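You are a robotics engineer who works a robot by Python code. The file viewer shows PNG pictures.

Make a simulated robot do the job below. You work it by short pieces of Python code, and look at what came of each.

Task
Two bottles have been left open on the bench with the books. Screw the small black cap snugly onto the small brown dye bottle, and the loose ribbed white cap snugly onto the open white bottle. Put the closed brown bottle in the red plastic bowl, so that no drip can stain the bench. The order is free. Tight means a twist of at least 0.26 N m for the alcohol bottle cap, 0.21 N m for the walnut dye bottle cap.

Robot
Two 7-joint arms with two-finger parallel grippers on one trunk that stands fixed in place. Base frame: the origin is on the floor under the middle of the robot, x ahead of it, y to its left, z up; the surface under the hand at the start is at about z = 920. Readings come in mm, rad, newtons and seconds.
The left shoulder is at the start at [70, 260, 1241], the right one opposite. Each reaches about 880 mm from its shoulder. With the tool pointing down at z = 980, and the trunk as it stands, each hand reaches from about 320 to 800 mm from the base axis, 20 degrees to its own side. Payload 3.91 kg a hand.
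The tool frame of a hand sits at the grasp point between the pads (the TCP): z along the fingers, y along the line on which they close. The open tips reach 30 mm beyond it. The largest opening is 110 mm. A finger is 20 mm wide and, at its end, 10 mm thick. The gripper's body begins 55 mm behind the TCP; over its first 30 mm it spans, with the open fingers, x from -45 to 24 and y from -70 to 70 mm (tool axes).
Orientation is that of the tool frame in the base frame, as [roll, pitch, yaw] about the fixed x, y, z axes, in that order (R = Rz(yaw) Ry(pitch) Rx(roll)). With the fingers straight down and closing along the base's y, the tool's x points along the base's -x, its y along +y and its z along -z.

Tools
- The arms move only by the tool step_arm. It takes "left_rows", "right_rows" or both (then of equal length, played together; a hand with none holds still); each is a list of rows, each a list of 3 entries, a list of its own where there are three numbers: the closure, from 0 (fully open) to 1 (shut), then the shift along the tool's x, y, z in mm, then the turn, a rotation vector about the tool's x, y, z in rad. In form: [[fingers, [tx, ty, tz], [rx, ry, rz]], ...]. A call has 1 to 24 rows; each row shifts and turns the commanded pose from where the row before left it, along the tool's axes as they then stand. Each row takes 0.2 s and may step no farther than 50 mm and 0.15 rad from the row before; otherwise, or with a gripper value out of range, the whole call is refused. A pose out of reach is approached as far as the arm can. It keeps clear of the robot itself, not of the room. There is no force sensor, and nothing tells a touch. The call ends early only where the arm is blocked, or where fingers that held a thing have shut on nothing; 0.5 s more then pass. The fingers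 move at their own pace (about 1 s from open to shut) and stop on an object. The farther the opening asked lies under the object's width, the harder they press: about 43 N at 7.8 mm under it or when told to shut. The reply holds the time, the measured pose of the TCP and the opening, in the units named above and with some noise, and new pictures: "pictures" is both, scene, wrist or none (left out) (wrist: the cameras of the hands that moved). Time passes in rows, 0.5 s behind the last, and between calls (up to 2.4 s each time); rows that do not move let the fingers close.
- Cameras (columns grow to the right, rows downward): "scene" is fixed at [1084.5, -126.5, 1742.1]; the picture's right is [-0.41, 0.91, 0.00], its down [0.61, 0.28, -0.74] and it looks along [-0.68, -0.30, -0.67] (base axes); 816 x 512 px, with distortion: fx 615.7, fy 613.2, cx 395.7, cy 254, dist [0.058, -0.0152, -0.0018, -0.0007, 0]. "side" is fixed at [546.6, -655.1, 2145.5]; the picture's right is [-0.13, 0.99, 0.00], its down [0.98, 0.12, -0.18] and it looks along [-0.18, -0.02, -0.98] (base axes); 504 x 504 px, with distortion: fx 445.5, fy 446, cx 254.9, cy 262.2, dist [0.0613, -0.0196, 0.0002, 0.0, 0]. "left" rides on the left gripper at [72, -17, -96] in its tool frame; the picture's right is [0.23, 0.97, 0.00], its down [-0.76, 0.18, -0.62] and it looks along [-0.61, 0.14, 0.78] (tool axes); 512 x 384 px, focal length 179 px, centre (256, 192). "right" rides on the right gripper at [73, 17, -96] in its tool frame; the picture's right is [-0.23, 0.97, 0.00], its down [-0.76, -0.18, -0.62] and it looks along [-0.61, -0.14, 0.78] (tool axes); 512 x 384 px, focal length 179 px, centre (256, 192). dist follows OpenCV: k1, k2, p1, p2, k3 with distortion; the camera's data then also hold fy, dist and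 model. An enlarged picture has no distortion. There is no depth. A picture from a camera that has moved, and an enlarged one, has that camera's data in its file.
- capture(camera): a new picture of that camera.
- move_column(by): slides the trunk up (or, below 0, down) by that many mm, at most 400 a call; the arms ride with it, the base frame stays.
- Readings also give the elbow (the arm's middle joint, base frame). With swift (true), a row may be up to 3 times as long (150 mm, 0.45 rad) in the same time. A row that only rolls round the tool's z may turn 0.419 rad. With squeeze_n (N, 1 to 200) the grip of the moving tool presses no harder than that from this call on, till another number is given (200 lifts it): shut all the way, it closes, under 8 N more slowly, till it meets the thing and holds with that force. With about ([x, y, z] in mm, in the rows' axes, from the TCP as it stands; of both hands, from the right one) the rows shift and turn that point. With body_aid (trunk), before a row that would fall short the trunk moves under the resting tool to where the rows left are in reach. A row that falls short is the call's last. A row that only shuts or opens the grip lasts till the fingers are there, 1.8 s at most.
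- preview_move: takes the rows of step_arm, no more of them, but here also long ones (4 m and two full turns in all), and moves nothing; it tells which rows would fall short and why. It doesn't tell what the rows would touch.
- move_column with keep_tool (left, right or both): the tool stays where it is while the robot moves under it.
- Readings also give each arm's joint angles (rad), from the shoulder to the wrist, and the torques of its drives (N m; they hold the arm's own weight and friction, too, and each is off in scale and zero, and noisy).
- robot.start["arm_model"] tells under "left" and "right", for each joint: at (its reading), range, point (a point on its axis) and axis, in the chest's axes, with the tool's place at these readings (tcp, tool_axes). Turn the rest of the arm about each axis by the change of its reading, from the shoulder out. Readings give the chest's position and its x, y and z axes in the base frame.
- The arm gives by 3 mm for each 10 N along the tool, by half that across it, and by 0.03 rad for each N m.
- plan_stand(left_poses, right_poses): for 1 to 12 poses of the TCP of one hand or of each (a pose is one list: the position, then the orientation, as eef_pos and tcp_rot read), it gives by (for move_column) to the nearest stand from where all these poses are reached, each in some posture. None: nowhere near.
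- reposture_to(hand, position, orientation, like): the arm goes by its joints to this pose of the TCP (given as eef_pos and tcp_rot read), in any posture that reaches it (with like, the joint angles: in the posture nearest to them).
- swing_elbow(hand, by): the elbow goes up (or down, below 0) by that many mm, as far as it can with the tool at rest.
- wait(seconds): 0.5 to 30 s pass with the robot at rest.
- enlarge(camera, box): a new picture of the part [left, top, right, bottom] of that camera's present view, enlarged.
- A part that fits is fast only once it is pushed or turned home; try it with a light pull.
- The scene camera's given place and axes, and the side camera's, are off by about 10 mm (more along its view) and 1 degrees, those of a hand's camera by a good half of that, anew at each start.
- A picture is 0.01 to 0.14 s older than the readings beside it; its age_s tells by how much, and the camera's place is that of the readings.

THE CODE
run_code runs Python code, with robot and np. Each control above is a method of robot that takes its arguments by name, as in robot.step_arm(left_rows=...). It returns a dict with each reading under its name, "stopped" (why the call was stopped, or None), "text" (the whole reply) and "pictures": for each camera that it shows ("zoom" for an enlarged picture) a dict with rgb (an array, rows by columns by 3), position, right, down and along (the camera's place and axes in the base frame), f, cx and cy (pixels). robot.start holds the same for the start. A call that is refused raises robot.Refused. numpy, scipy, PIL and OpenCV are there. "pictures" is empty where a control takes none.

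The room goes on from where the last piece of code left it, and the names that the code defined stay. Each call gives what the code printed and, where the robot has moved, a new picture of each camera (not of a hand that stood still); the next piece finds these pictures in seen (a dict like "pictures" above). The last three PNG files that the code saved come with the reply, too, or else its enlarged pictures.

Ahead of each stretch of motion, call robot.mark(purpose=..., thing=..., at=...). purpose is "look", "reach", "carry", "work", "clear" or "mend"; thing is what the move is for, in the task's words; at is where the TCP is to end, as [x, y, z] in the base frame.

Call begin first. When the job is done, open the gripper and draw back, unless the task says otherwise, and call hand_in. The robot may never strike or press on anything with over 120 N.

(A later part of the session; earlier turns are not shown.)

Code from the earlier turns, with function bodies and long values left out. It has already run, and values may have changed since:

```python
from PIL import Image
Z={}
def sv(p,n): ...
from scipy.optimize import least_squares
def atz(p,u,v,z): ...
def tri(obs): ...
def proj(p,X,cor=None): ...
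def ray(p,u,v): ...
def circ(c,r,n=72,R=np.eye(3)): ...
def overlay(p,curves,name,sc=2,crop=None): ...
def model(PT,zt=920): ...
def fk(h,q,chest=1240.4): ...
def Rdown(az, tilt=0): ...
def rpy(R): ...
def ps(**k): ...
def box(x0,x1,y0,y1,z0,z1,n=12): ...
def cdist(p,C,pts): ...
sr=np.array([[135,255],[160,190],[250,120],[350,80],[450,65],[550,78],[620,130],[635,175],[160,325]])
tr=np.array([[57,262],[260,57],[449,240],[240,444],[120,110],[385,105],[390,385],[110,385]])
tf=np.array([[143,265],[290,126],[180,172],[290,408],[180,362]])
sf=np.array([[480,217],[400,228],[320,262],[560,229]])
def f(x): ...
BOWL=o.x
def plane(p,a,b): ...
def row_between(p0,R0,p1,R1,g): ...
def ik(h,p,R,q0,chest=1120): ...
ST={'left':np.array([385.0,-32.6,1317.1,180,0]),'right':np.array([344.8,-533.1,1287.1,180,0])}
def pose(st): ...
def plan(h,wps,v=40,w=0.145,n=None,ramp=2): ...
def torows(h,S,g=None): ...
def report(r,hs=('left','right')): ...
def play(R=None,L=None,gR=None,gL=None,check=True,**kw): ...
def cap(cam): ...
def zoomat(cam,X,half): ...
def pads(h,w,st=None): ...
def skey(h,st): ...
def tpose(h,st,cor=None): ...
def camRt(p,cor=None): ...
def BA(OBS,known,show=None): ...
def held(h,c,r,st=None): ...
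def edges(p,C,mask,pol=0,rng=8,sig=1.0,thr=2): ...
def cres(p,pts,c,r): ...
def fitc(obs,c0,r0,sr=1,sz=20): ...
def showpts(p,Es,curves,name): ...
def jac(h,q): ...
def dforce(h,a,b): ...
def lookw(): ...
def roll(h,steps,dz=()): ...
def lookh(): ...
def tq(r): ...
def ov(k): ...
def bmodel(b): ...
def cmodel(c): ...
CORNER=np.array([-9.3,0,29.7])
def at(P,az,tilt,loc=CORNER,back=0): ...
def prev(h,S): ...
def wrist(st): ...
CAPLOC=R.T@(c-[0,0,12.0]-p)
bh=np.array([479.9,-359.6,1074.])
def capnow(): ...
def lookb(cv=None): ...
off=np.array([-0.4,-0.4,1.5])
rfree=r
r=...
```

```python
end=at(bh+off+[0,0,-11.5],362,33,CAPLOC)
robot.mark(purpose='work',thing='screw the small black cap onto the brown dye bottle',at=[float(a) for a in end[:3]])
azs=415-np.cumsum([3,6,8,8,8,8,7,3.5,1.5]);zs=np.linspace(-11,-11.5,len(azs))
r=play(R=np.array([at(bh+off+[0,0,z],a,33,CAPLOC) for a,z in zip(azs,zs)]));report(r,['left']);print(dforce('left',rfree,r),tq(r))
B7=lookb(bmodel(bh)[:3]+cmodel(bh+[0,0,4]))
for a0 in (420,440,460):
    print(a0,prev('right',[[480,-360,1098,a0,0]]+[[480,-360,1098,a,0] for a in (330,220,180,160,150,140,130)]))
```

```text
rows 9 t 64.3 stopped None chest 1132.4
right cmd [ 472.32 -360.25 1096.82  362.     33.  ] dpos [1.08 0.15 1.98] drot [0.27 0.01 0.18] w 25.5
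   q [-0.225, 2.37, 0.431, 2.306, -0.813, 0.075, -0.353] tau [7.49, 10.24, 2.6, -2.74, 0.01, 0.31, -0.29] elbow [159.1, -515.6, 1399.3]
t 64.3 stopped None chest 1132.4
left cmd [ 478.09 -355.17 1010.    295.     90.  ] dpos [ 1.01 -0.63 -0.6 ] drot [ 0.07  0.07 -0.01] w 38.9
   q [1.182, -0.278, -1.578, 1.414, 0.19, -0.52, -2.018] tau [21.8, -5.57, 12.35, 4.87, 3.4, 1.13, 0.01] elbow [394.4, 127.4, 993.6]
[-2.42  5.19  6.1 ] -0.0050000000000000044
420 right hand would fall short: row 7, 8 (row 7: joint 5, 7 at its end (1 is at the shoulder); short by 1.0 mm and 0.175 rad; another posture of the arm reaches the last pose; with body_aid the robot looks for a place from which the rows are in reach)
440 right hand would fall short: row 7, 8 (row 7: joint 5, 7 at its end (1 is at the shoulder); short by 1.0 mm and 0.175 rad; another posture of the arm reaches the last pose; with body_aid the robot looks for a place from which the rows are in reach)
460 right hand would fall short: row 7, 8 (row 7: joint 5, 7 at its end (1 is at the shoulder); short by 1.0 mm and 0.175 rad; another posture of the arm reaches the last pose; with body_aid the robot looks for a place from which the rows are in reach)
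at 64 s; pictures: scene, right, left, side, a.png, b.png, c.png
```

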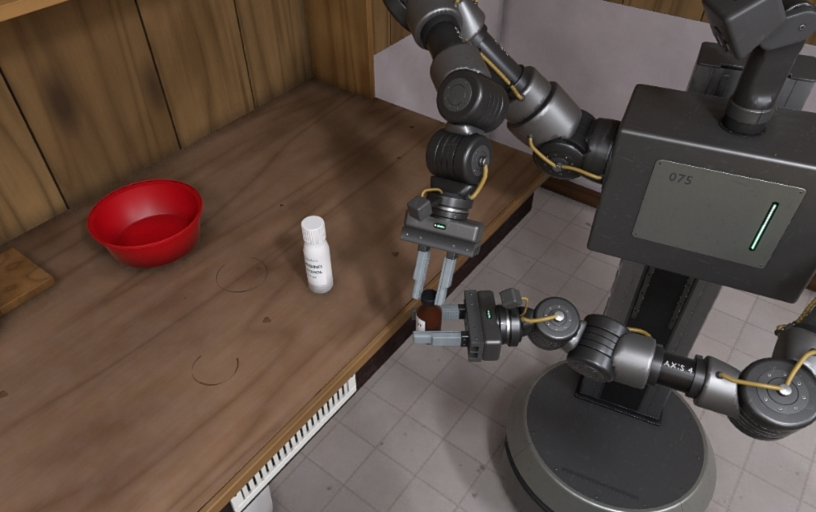

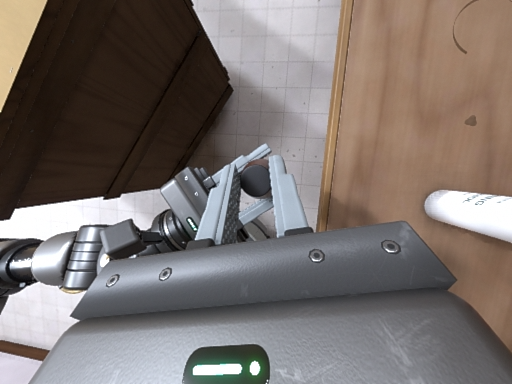

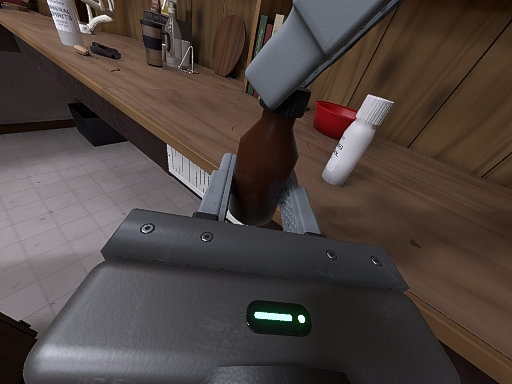

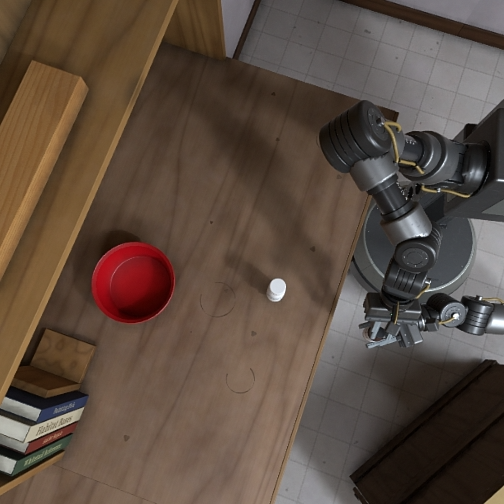

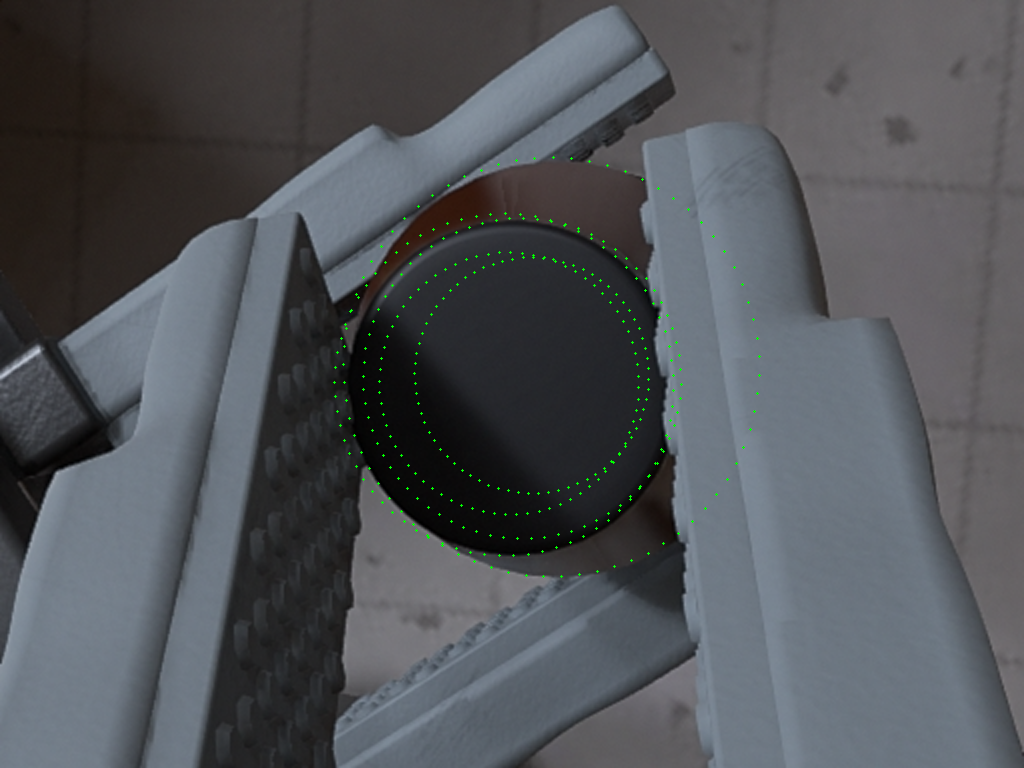

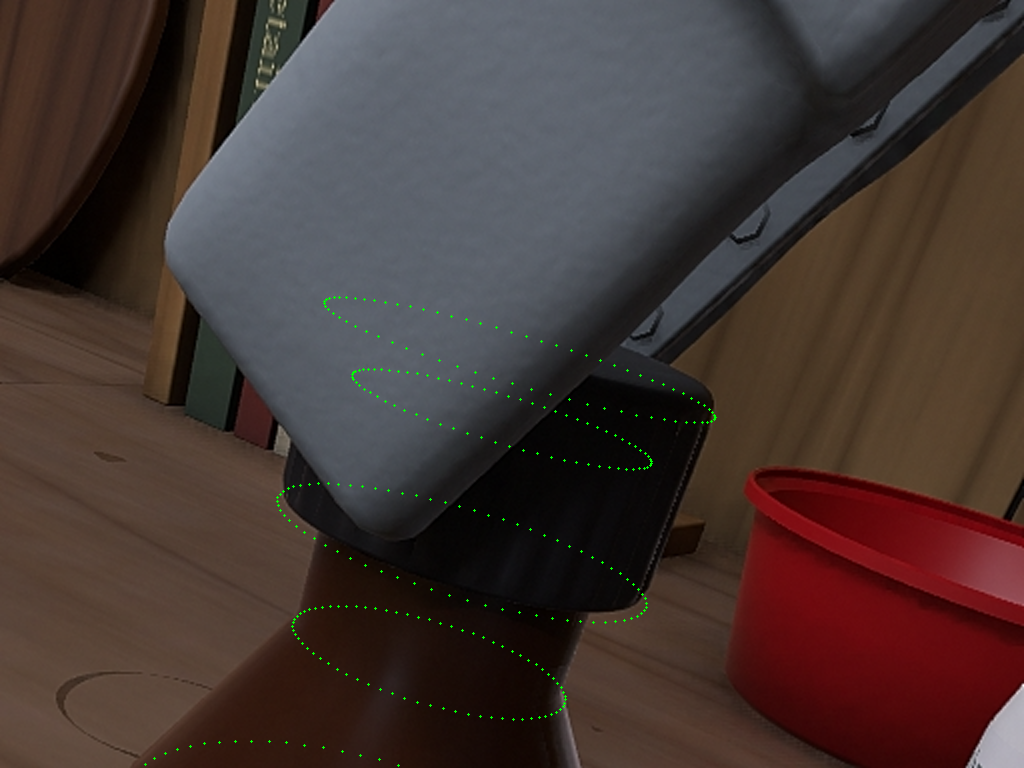

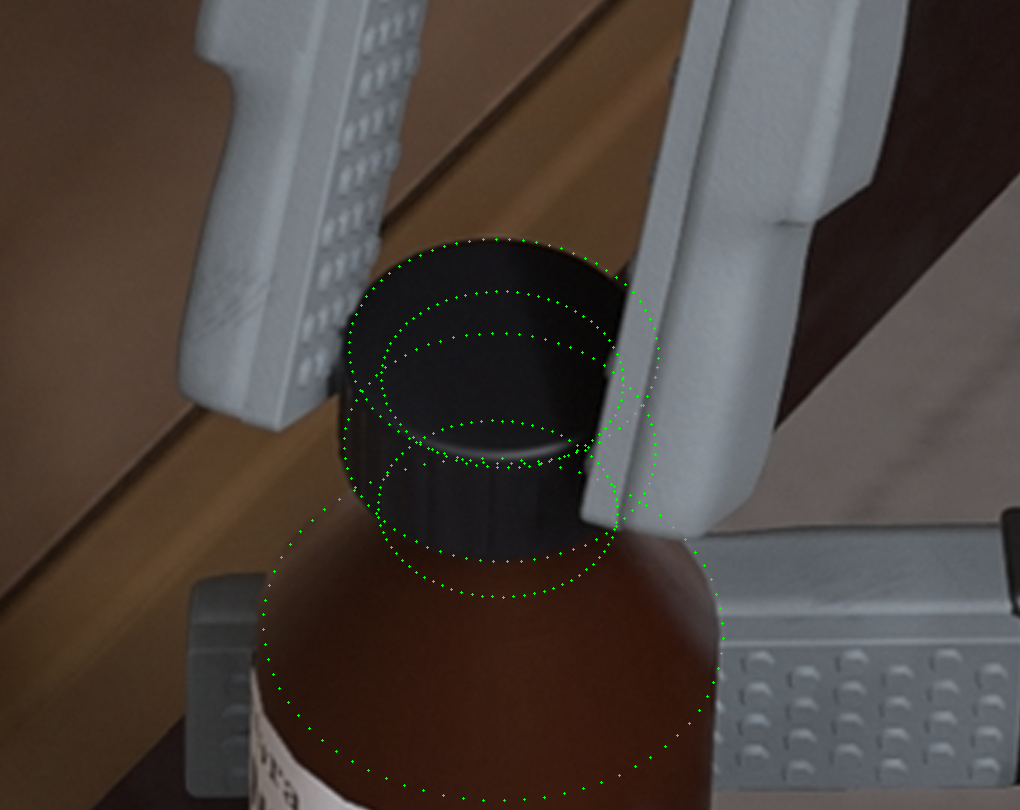

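```python
ax=np.array([479.6,-359.8]);ZC=1073.
robot.mark(purpose='reach',thing='small black cap, upright grip for screwing',at=[479.6,-359.8,1093])
r=play(R=np.array([ST['right']]),gR=50)
MID=np.array([0,0,20.])
S=plan('right',[at([ax[0],ax[1],ZC],425,0,MID)])
r=play(R=S);r0b=r
B8=lookb(bmodel(bh)[:3]+cmodel(bh+[0,0,4.7])+pads('right',50))
```

```text
rows 1 t 65.0 stopped None chest 1132.4
right cmd [ 472.32 -360.25 1096.82  362.     33.  ] dpos [-0.72 -0.95 -0.92] drot [0.27 0.01 0.18] w 50.3
   q [-0.23, 2.365, 0.428, 2.311, -0.813, 0.065, -0.354] tau [11.15, 10.82, 4.37, -3.92, 0.59, -0.29, -0.24] elbow [160.3, -514.4, 1395.3]
rows 11 t 67.6 stopped None chest 1131.7
right cmd [ 479.6 -359.8 1093.   425.     0. ] dpos [ 1.  -0.4  0.3] drot [ 0.06  0.26 -0.03] w 50.3
   q [-0.536, 2.517, 0.644, 1.857, -1.173, 0.696, -1.716] tau [16.4, 7.49, 4.44, -3.62, 0.27, 0.22, -0.19] elbow [253.5, -466.8, 1393.1]
at 68 s; pictures: scene, right, left, side, a.png, b.png, c.png
```

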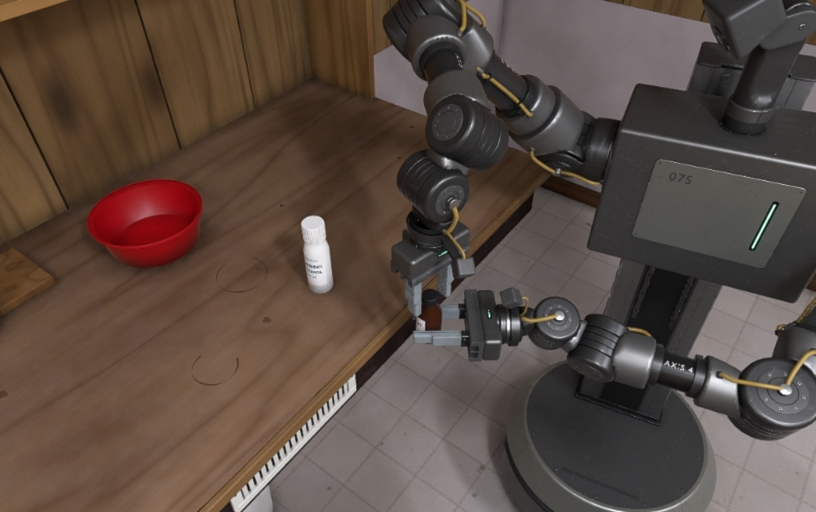

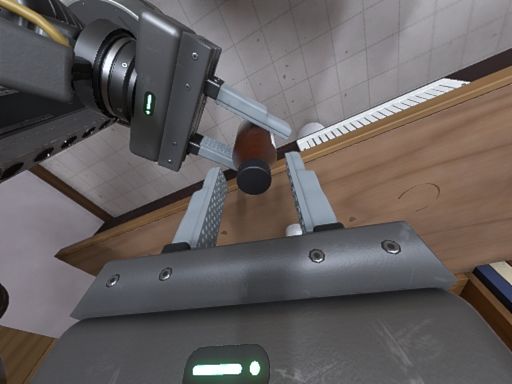

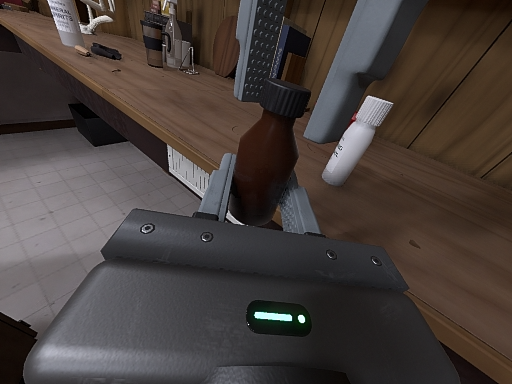

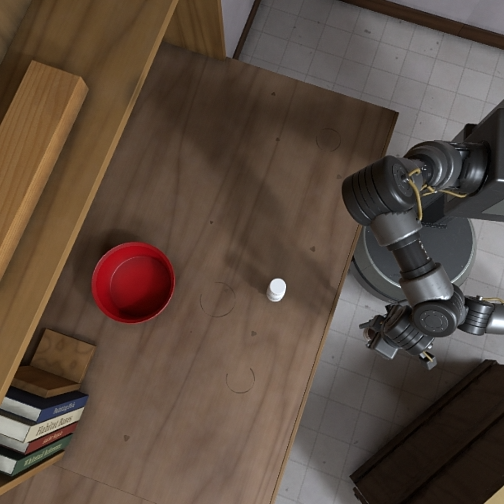

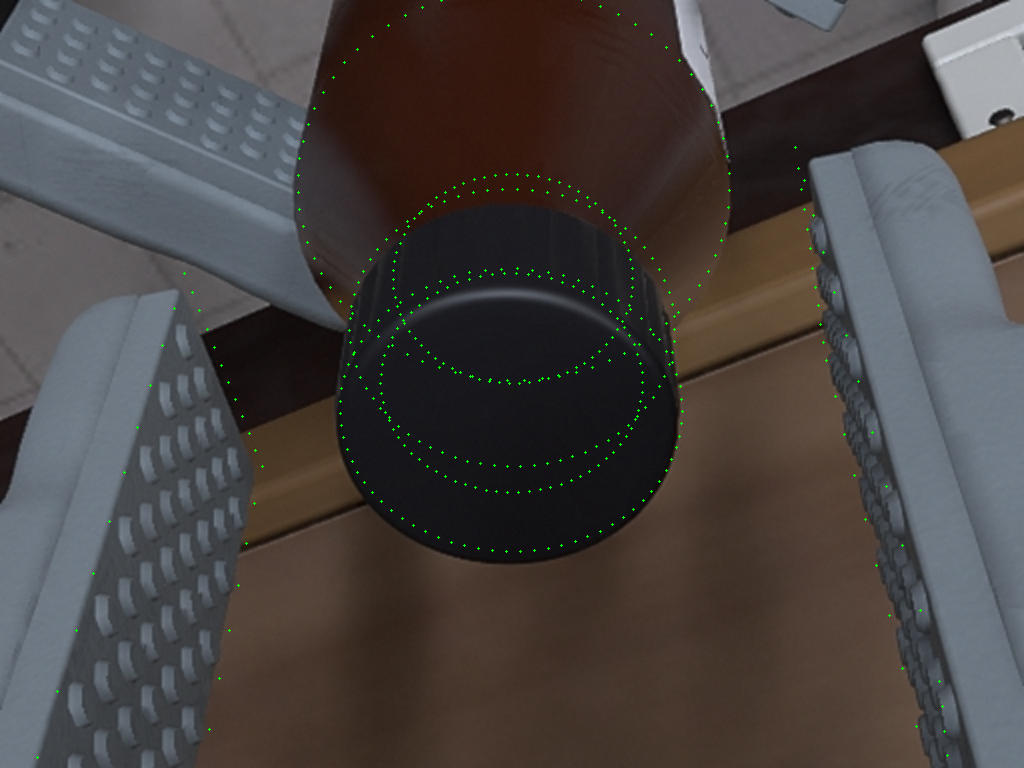

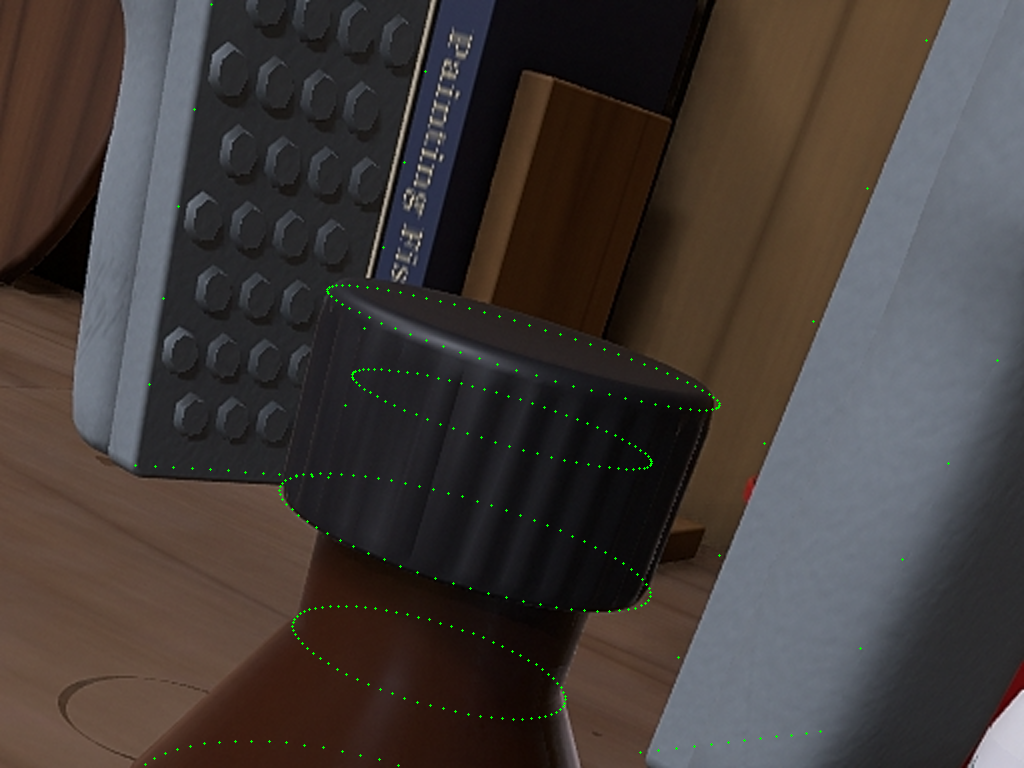

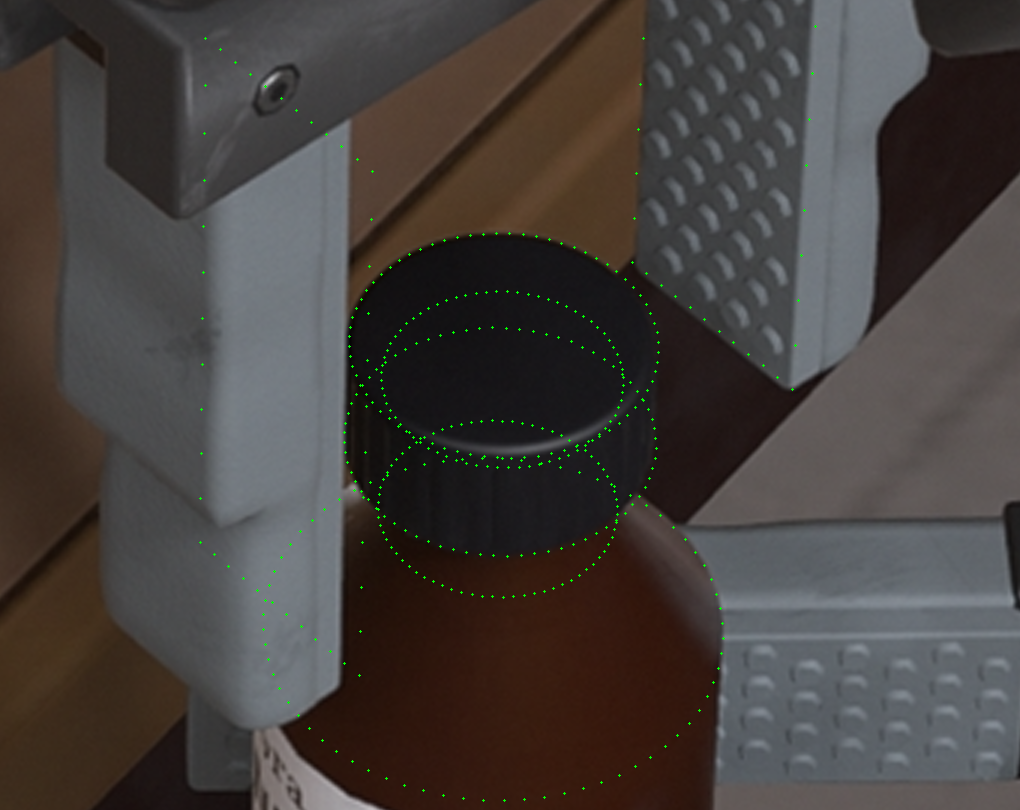

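```python
st=ST['right']+[-.15,-.3,0,0,0]
r=play(R=np.array([st,st]),gR=[40,0],squeeze_n=23);rg=r
robot.mark(purpose='work',thing='screw the small black cap tight',at=[479.5,-360.1,1090])
r=play(R=roll('right',[4,8,16,20,20,20,20,20,16,8,4],dz=[-1.5,-1,0,0,0,0,0,0,0,-.3,-.2]))
print('   twist',round(tq(r),2),'left',r['left_joint torques'],dforce('left',rg,r))
n=0
while tq(r)<0.15 and n<4:
    r=play(R=roll('right',[8,8],dz=[-.06,-.06]));n+=1
    print('   twist',round(tq(r),2),'left',r['left_joint torques'])
B9=lookb(bmodel(bh)[:3]+cmodel(bh+[0,0,4.7]))
```

```text
rows 2 t 69.8 stopped None chest 1131.7
right cmd [ 479.45 -360.1  1093.    425.      0.  ] dpos [ 0.25 -0.4  -0.3 ] drot [-0.04  0.31 -0.03] w 24.9
   q [-0.534, 2.517, 0.642, 1.859, -1.171, 0.698, -1.716] tau [18.05, 8.7, 5.37, -3.67, 0.41, 0.45, -0.23] elbow [251.1, -466.0, 1393.0]
rows 11 t 72.5 stopped None chest 1130.7
right cmd [ 479.45 -360.1  1090.    269.      0.  ] dpos [0.65 0.7  0.9 ] drot [ 0.34 -0.21 -0.22] w 24.9
   q [-0.592, 2.463, 0.768, 1.852, -1.285, 0.656, 0.988] tau [16.37, 6.68, 3.39, -2.93, -0.9, -0.02, -0.25] elbow [260.8, -479.8, 1373.0]
   twist 0.03 left [19.84, -2.0, 9.77, 2.35, 2.42, 0.19, -0.03] [1.34 4.44 2.27]
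rows 2 t 73.3 stopped None chest 1130.7
right cmd [ 479.45 -360.1  1089.88  253.      0.  ] dpos [0.35 0.5  0.72] drot [ 0.47 -0.42 -0.26] w 24.9
   q [-0.599, 2.454, 0.785, 1.854, -1.297, 0.648, 1.271] tau [16.23, 8.41, 3.66, -3.31, -0.67, 0.33, -0.22] elbow [260.7, -483.8, 1371.3]
   twist 0.06 left [20.1, -2.26, 9.98, 2.15, 2.29, -0.04, 0.07]
rows 2 t 74.2 stopped None chest 1130.9
right cmd [ 479.45 -360.1  1089.76  237.      0.  ] dpos [0.85 0.7  0.64] drot [ 0.29 -0.3  -0.19] w 24.9
   q [-0.586, 2.468, 0.754, 1.855, -1.271, 0.658, 1.553] tau [17.31, 6.61, 3.79, -3.64, -0.78, 0.63, -0.3] elbow [260.5, -478.9, 1376.8]
   twist -0.02 left [20.26, -2.63, 9.86, 1.31, 2.28, -0.14, 0.02]
rows 2 t 75.0 stopped None chest 1130.9
right cmd [ 479.45 -360.1  1089.64  221.      0.  ] dpos [0.35 0.8  0.76] drot [ 0.27 -0.53  0.29] w 24.9
   q [-0.593, 2.461, 0.773, 1.859, -1.285, 0.648, 1.826] tau [16.12, 7.32, 4.09, -3.7, -0.87, 0.45, -0.04] elbow [260.7, -480.3, 1373.2]
   twist 0.24 left [20.04, -2.4, 10.21, 1.58, 2.34, -0.25, 0.09]
at 75 s; pictures: scene, right, left, side, a.png, b.png, c.png
```

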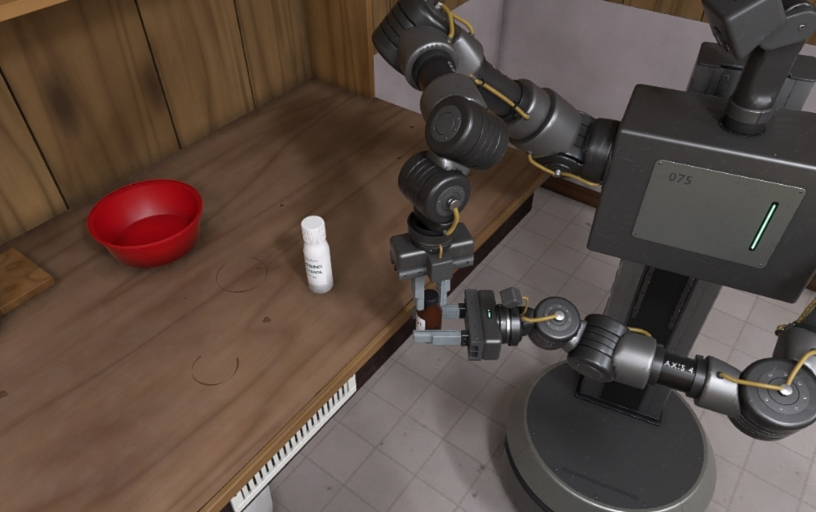

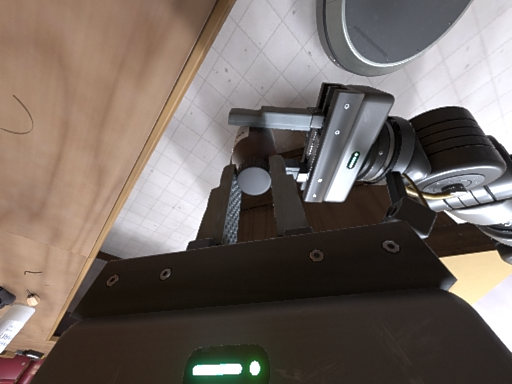

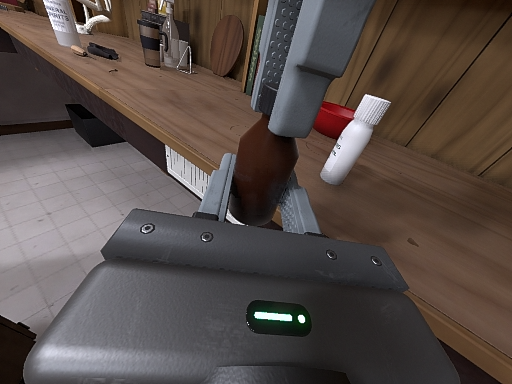

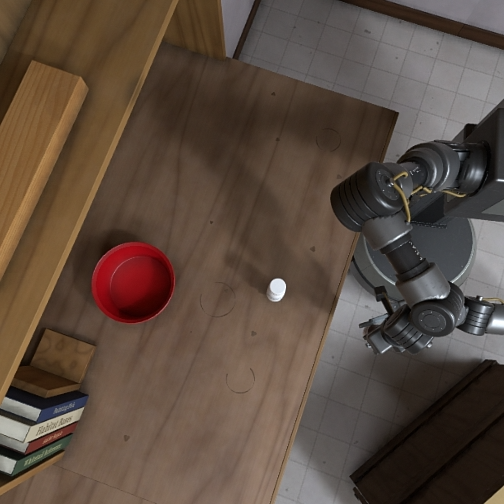

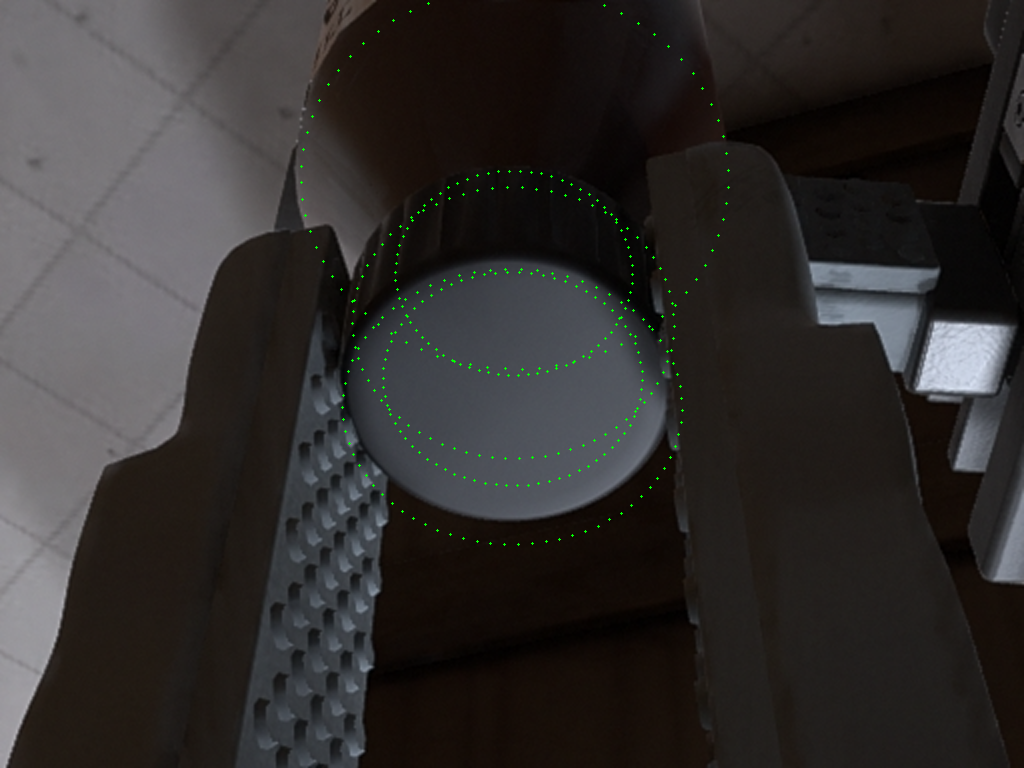

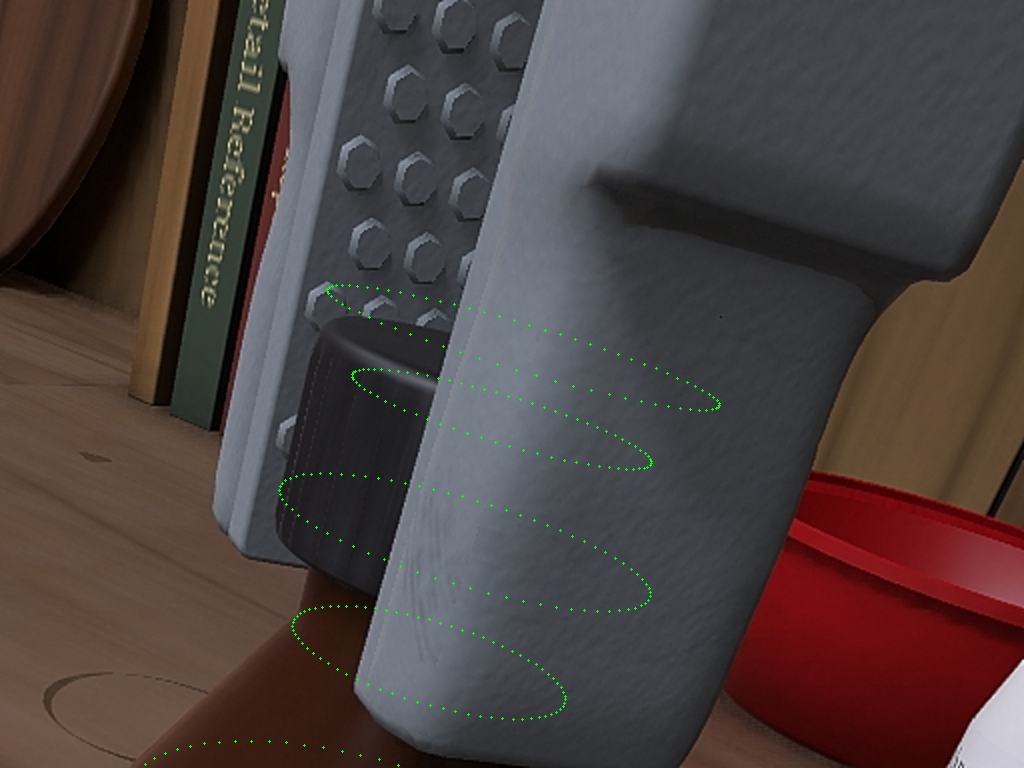

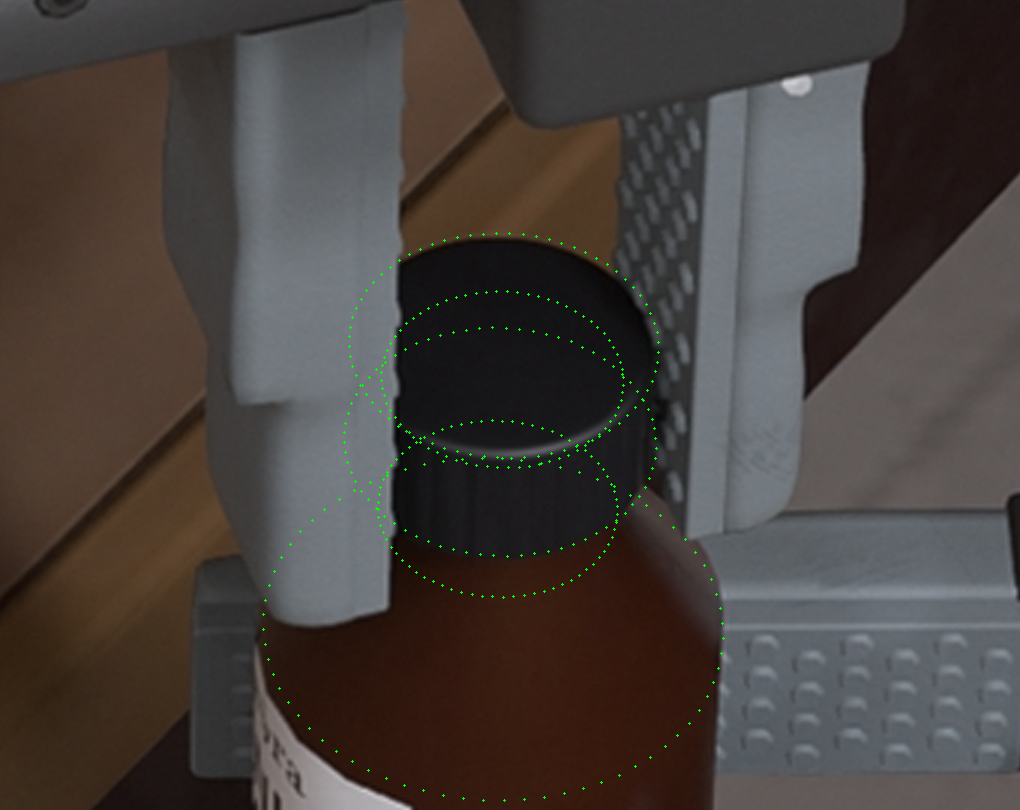

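```python
r=play(R=roll('right',[4,4]))
print('   twist',round(tq(r),2),'left',r['left_joint torques']);report(r,['left'])
B10=lookb(bmodel(bh)[:3]+cmodel(bh+[0,0,2.5]))
def br(p): return np.clip(p['rgb'].astype(float)*2.2,0,255).astype(np.uint8)
Image.fromarray(np.vstack([np.hstack([br(B9[0]),br(B10[0])]),np.hstack([br(B9[1]),br(B10[1])])])).save('a.png')
```

```text
rows 2 t 75.9 stopped None chest 1130.9
right cmd [ 479.45 -360.1  1089.64  213.      0.  ] dpos [ 1.15  0.3  -0.14] drot [ 0.03 -0.32  0.61] w 24.9
   q [-0.599, 2.463, 0.778, 1.855, -1.293, 0.648, 1.957] tau [16.37, 7.0, 3.78, -3.15, -0.73, 0.58, 0.09] elbow [262.2, -479.3, 1374.2]
   twist 0.38 left [20.29, -2.49, 10.04, 1.41, 2.57, -0.21, 0.0]
t 75.9 stopped None chest 1130.9
left cmd [ 478.09 -355.17 1010.    295.     90.  ] dpos [ 0.41 -0.53 -0.4 ] drot [ 0.13 -0.09 -0.74] w 38.9
   q [1.185, -0.274, -1.576, 1.415, 0.183, -0.51, -2.014] tau [20.29, -2.49, 10.04, 1.41, 2.57, -0.21, 0.0] elbow [400.7, 129.2, 997.3]
at 76 s; pictures: scene, right, left, side, b.png, c.png, a.png
```

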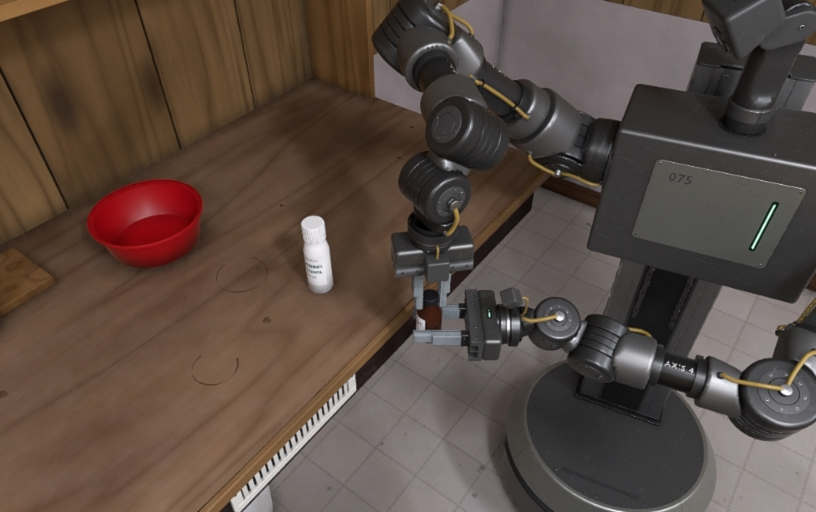

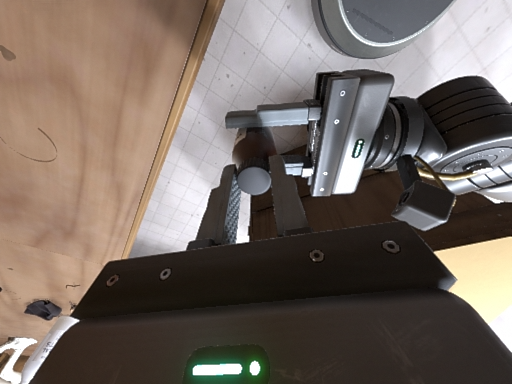

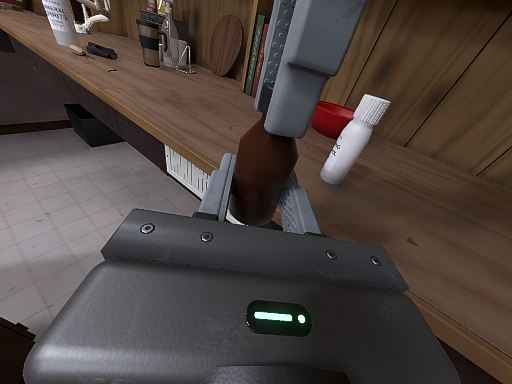

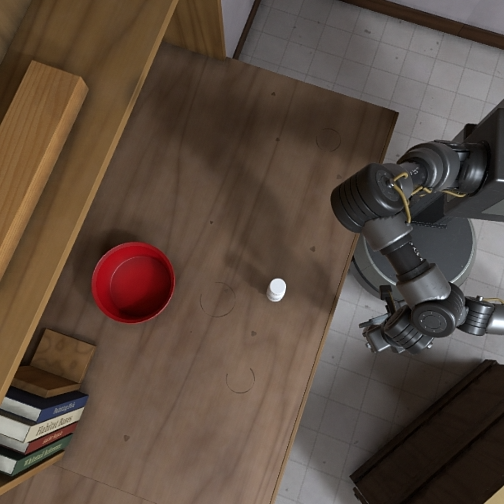

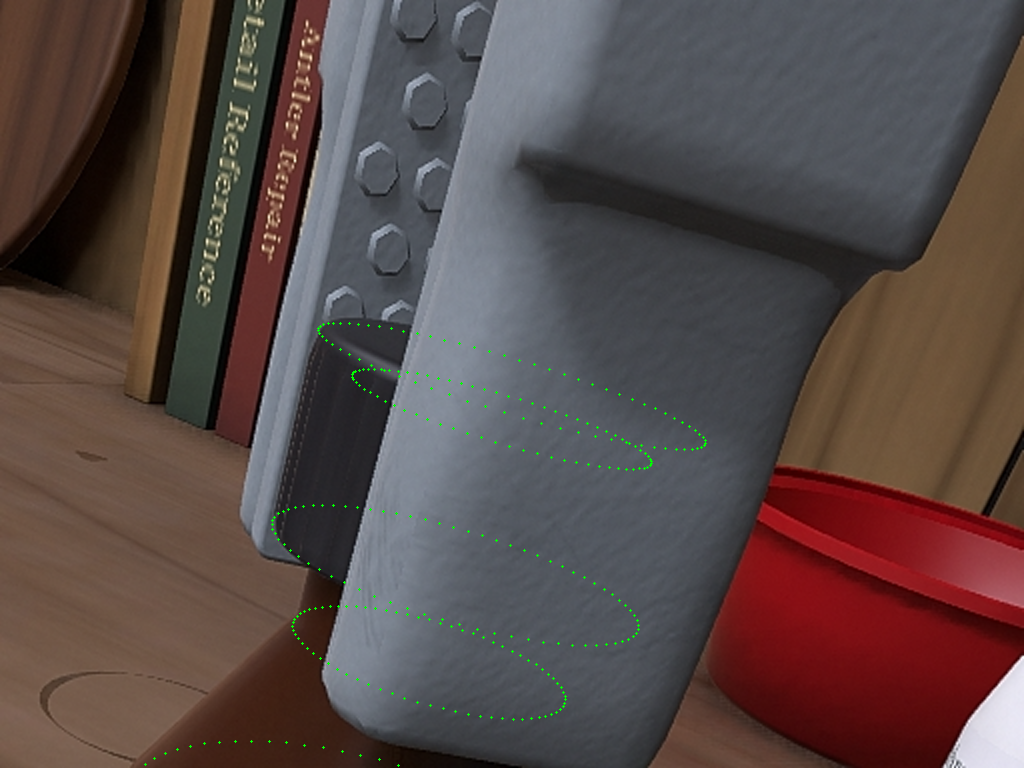

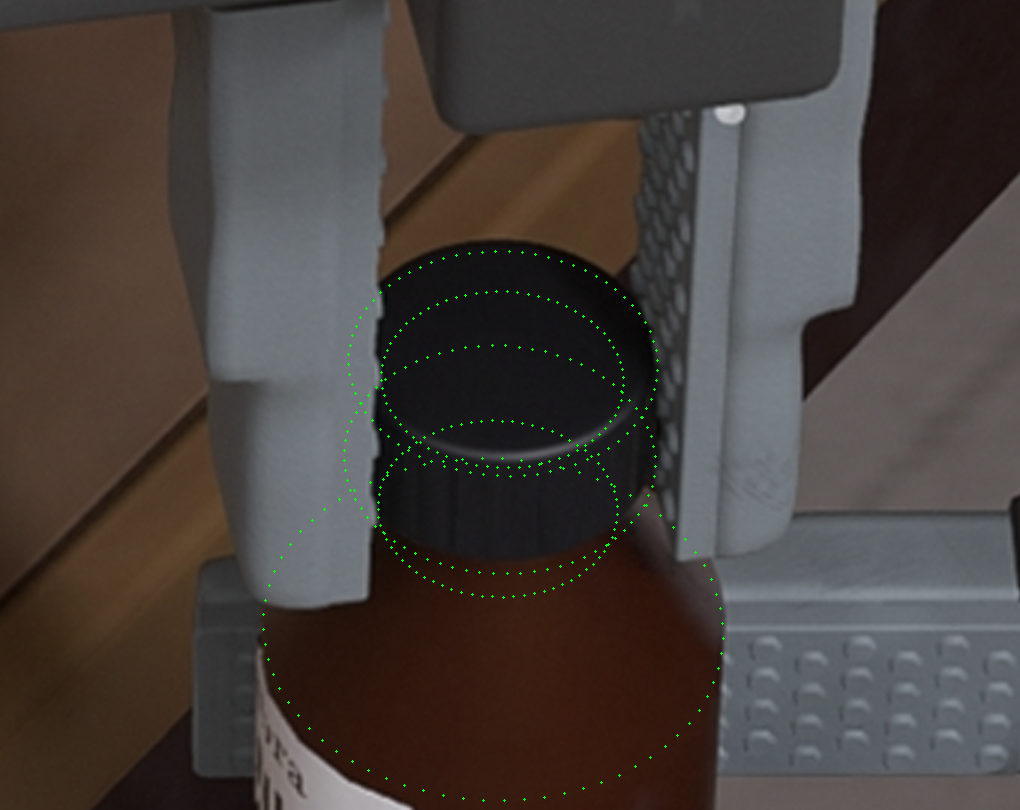

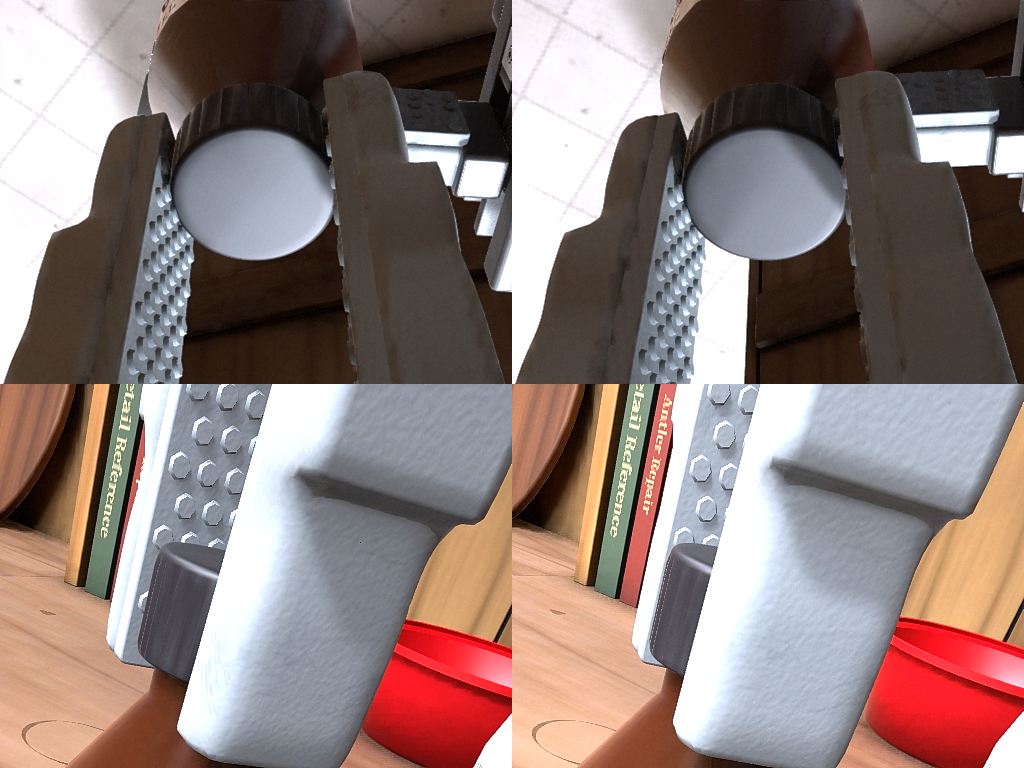

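```python
def f(x):
    A=circ(x[:3],x[3],4000);B=circ([x[0],x[1],x[4]],x[5],4000)
    return np.r_[cdist(Z['sbowl'],A,sr),cdist(Z['tbowl'],A,tr),cdist(Z['tbowl'],B,tf),cdist(Z['sbowl'],B,sf)]
BOWL=least_squares(f,BOWL,diff_step=1e-3).x;print(BOWL)
NC=CORNER*[-1,1,1]
g3=at([479.6,-359.8,1062.5],210,-48,NC)
robot.mark(purpose='reach',thing='closed brown bottle, slanted grip to reach the bowl',at=[float(a) for a in g3[:3]])
r=play(R=np.array([ST['right']]),gR=50);print('unloaded twist',tq(r))
S=plan('right',[at([479.6,-359.8,1072],211.5,-24,MID),g3])
r=play(R=S)
B11=lookb(bmodel(bh)[:3]+cmodel(bh+[0,0,2.5])+pads('right',50))
```

```text
[ 422.8  -981.    995.56  106.88  923.98   82.61]
rows 1 t 76.4 stopped None chest 1130.9
right cmd [ 479.45 -360.1  1089.64  213.      0.  ] dpos [-0.65  1.5  -0.24] drot [ 0.08 -0.5   0.15] w 49.8
   q [-0.597, 2.459, 0.78, 1.861, -1.293, 0.646, 1.969] tau [15.57, 7.96, 4.86, -3.62, 0.08, 0.38, -0.25] elbow [258.5, -482.7, 1372.2]
unloaded twist 0.034999999999999976
rows 8 t 78.3 stopped None chest 1130.9
right cmd [ 465.87 -367.72 1089.28  210.    -48.  ] dpos [-0.97 -0.08  0.32] drot [-0.15 -0.1   0.03] w 49.8
   q [-0.415, 1.775, 0.853, 2.327, -0.974, 0.068, 2.091] tau [9.86, 14.73, 5.87, -1.99, 1.7, -0.19, -0.34] elbow [129.2, -625.6, 1212.5]
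at 78 s; pictures: scene, right, left, side, a.png, b.png, c.png
```

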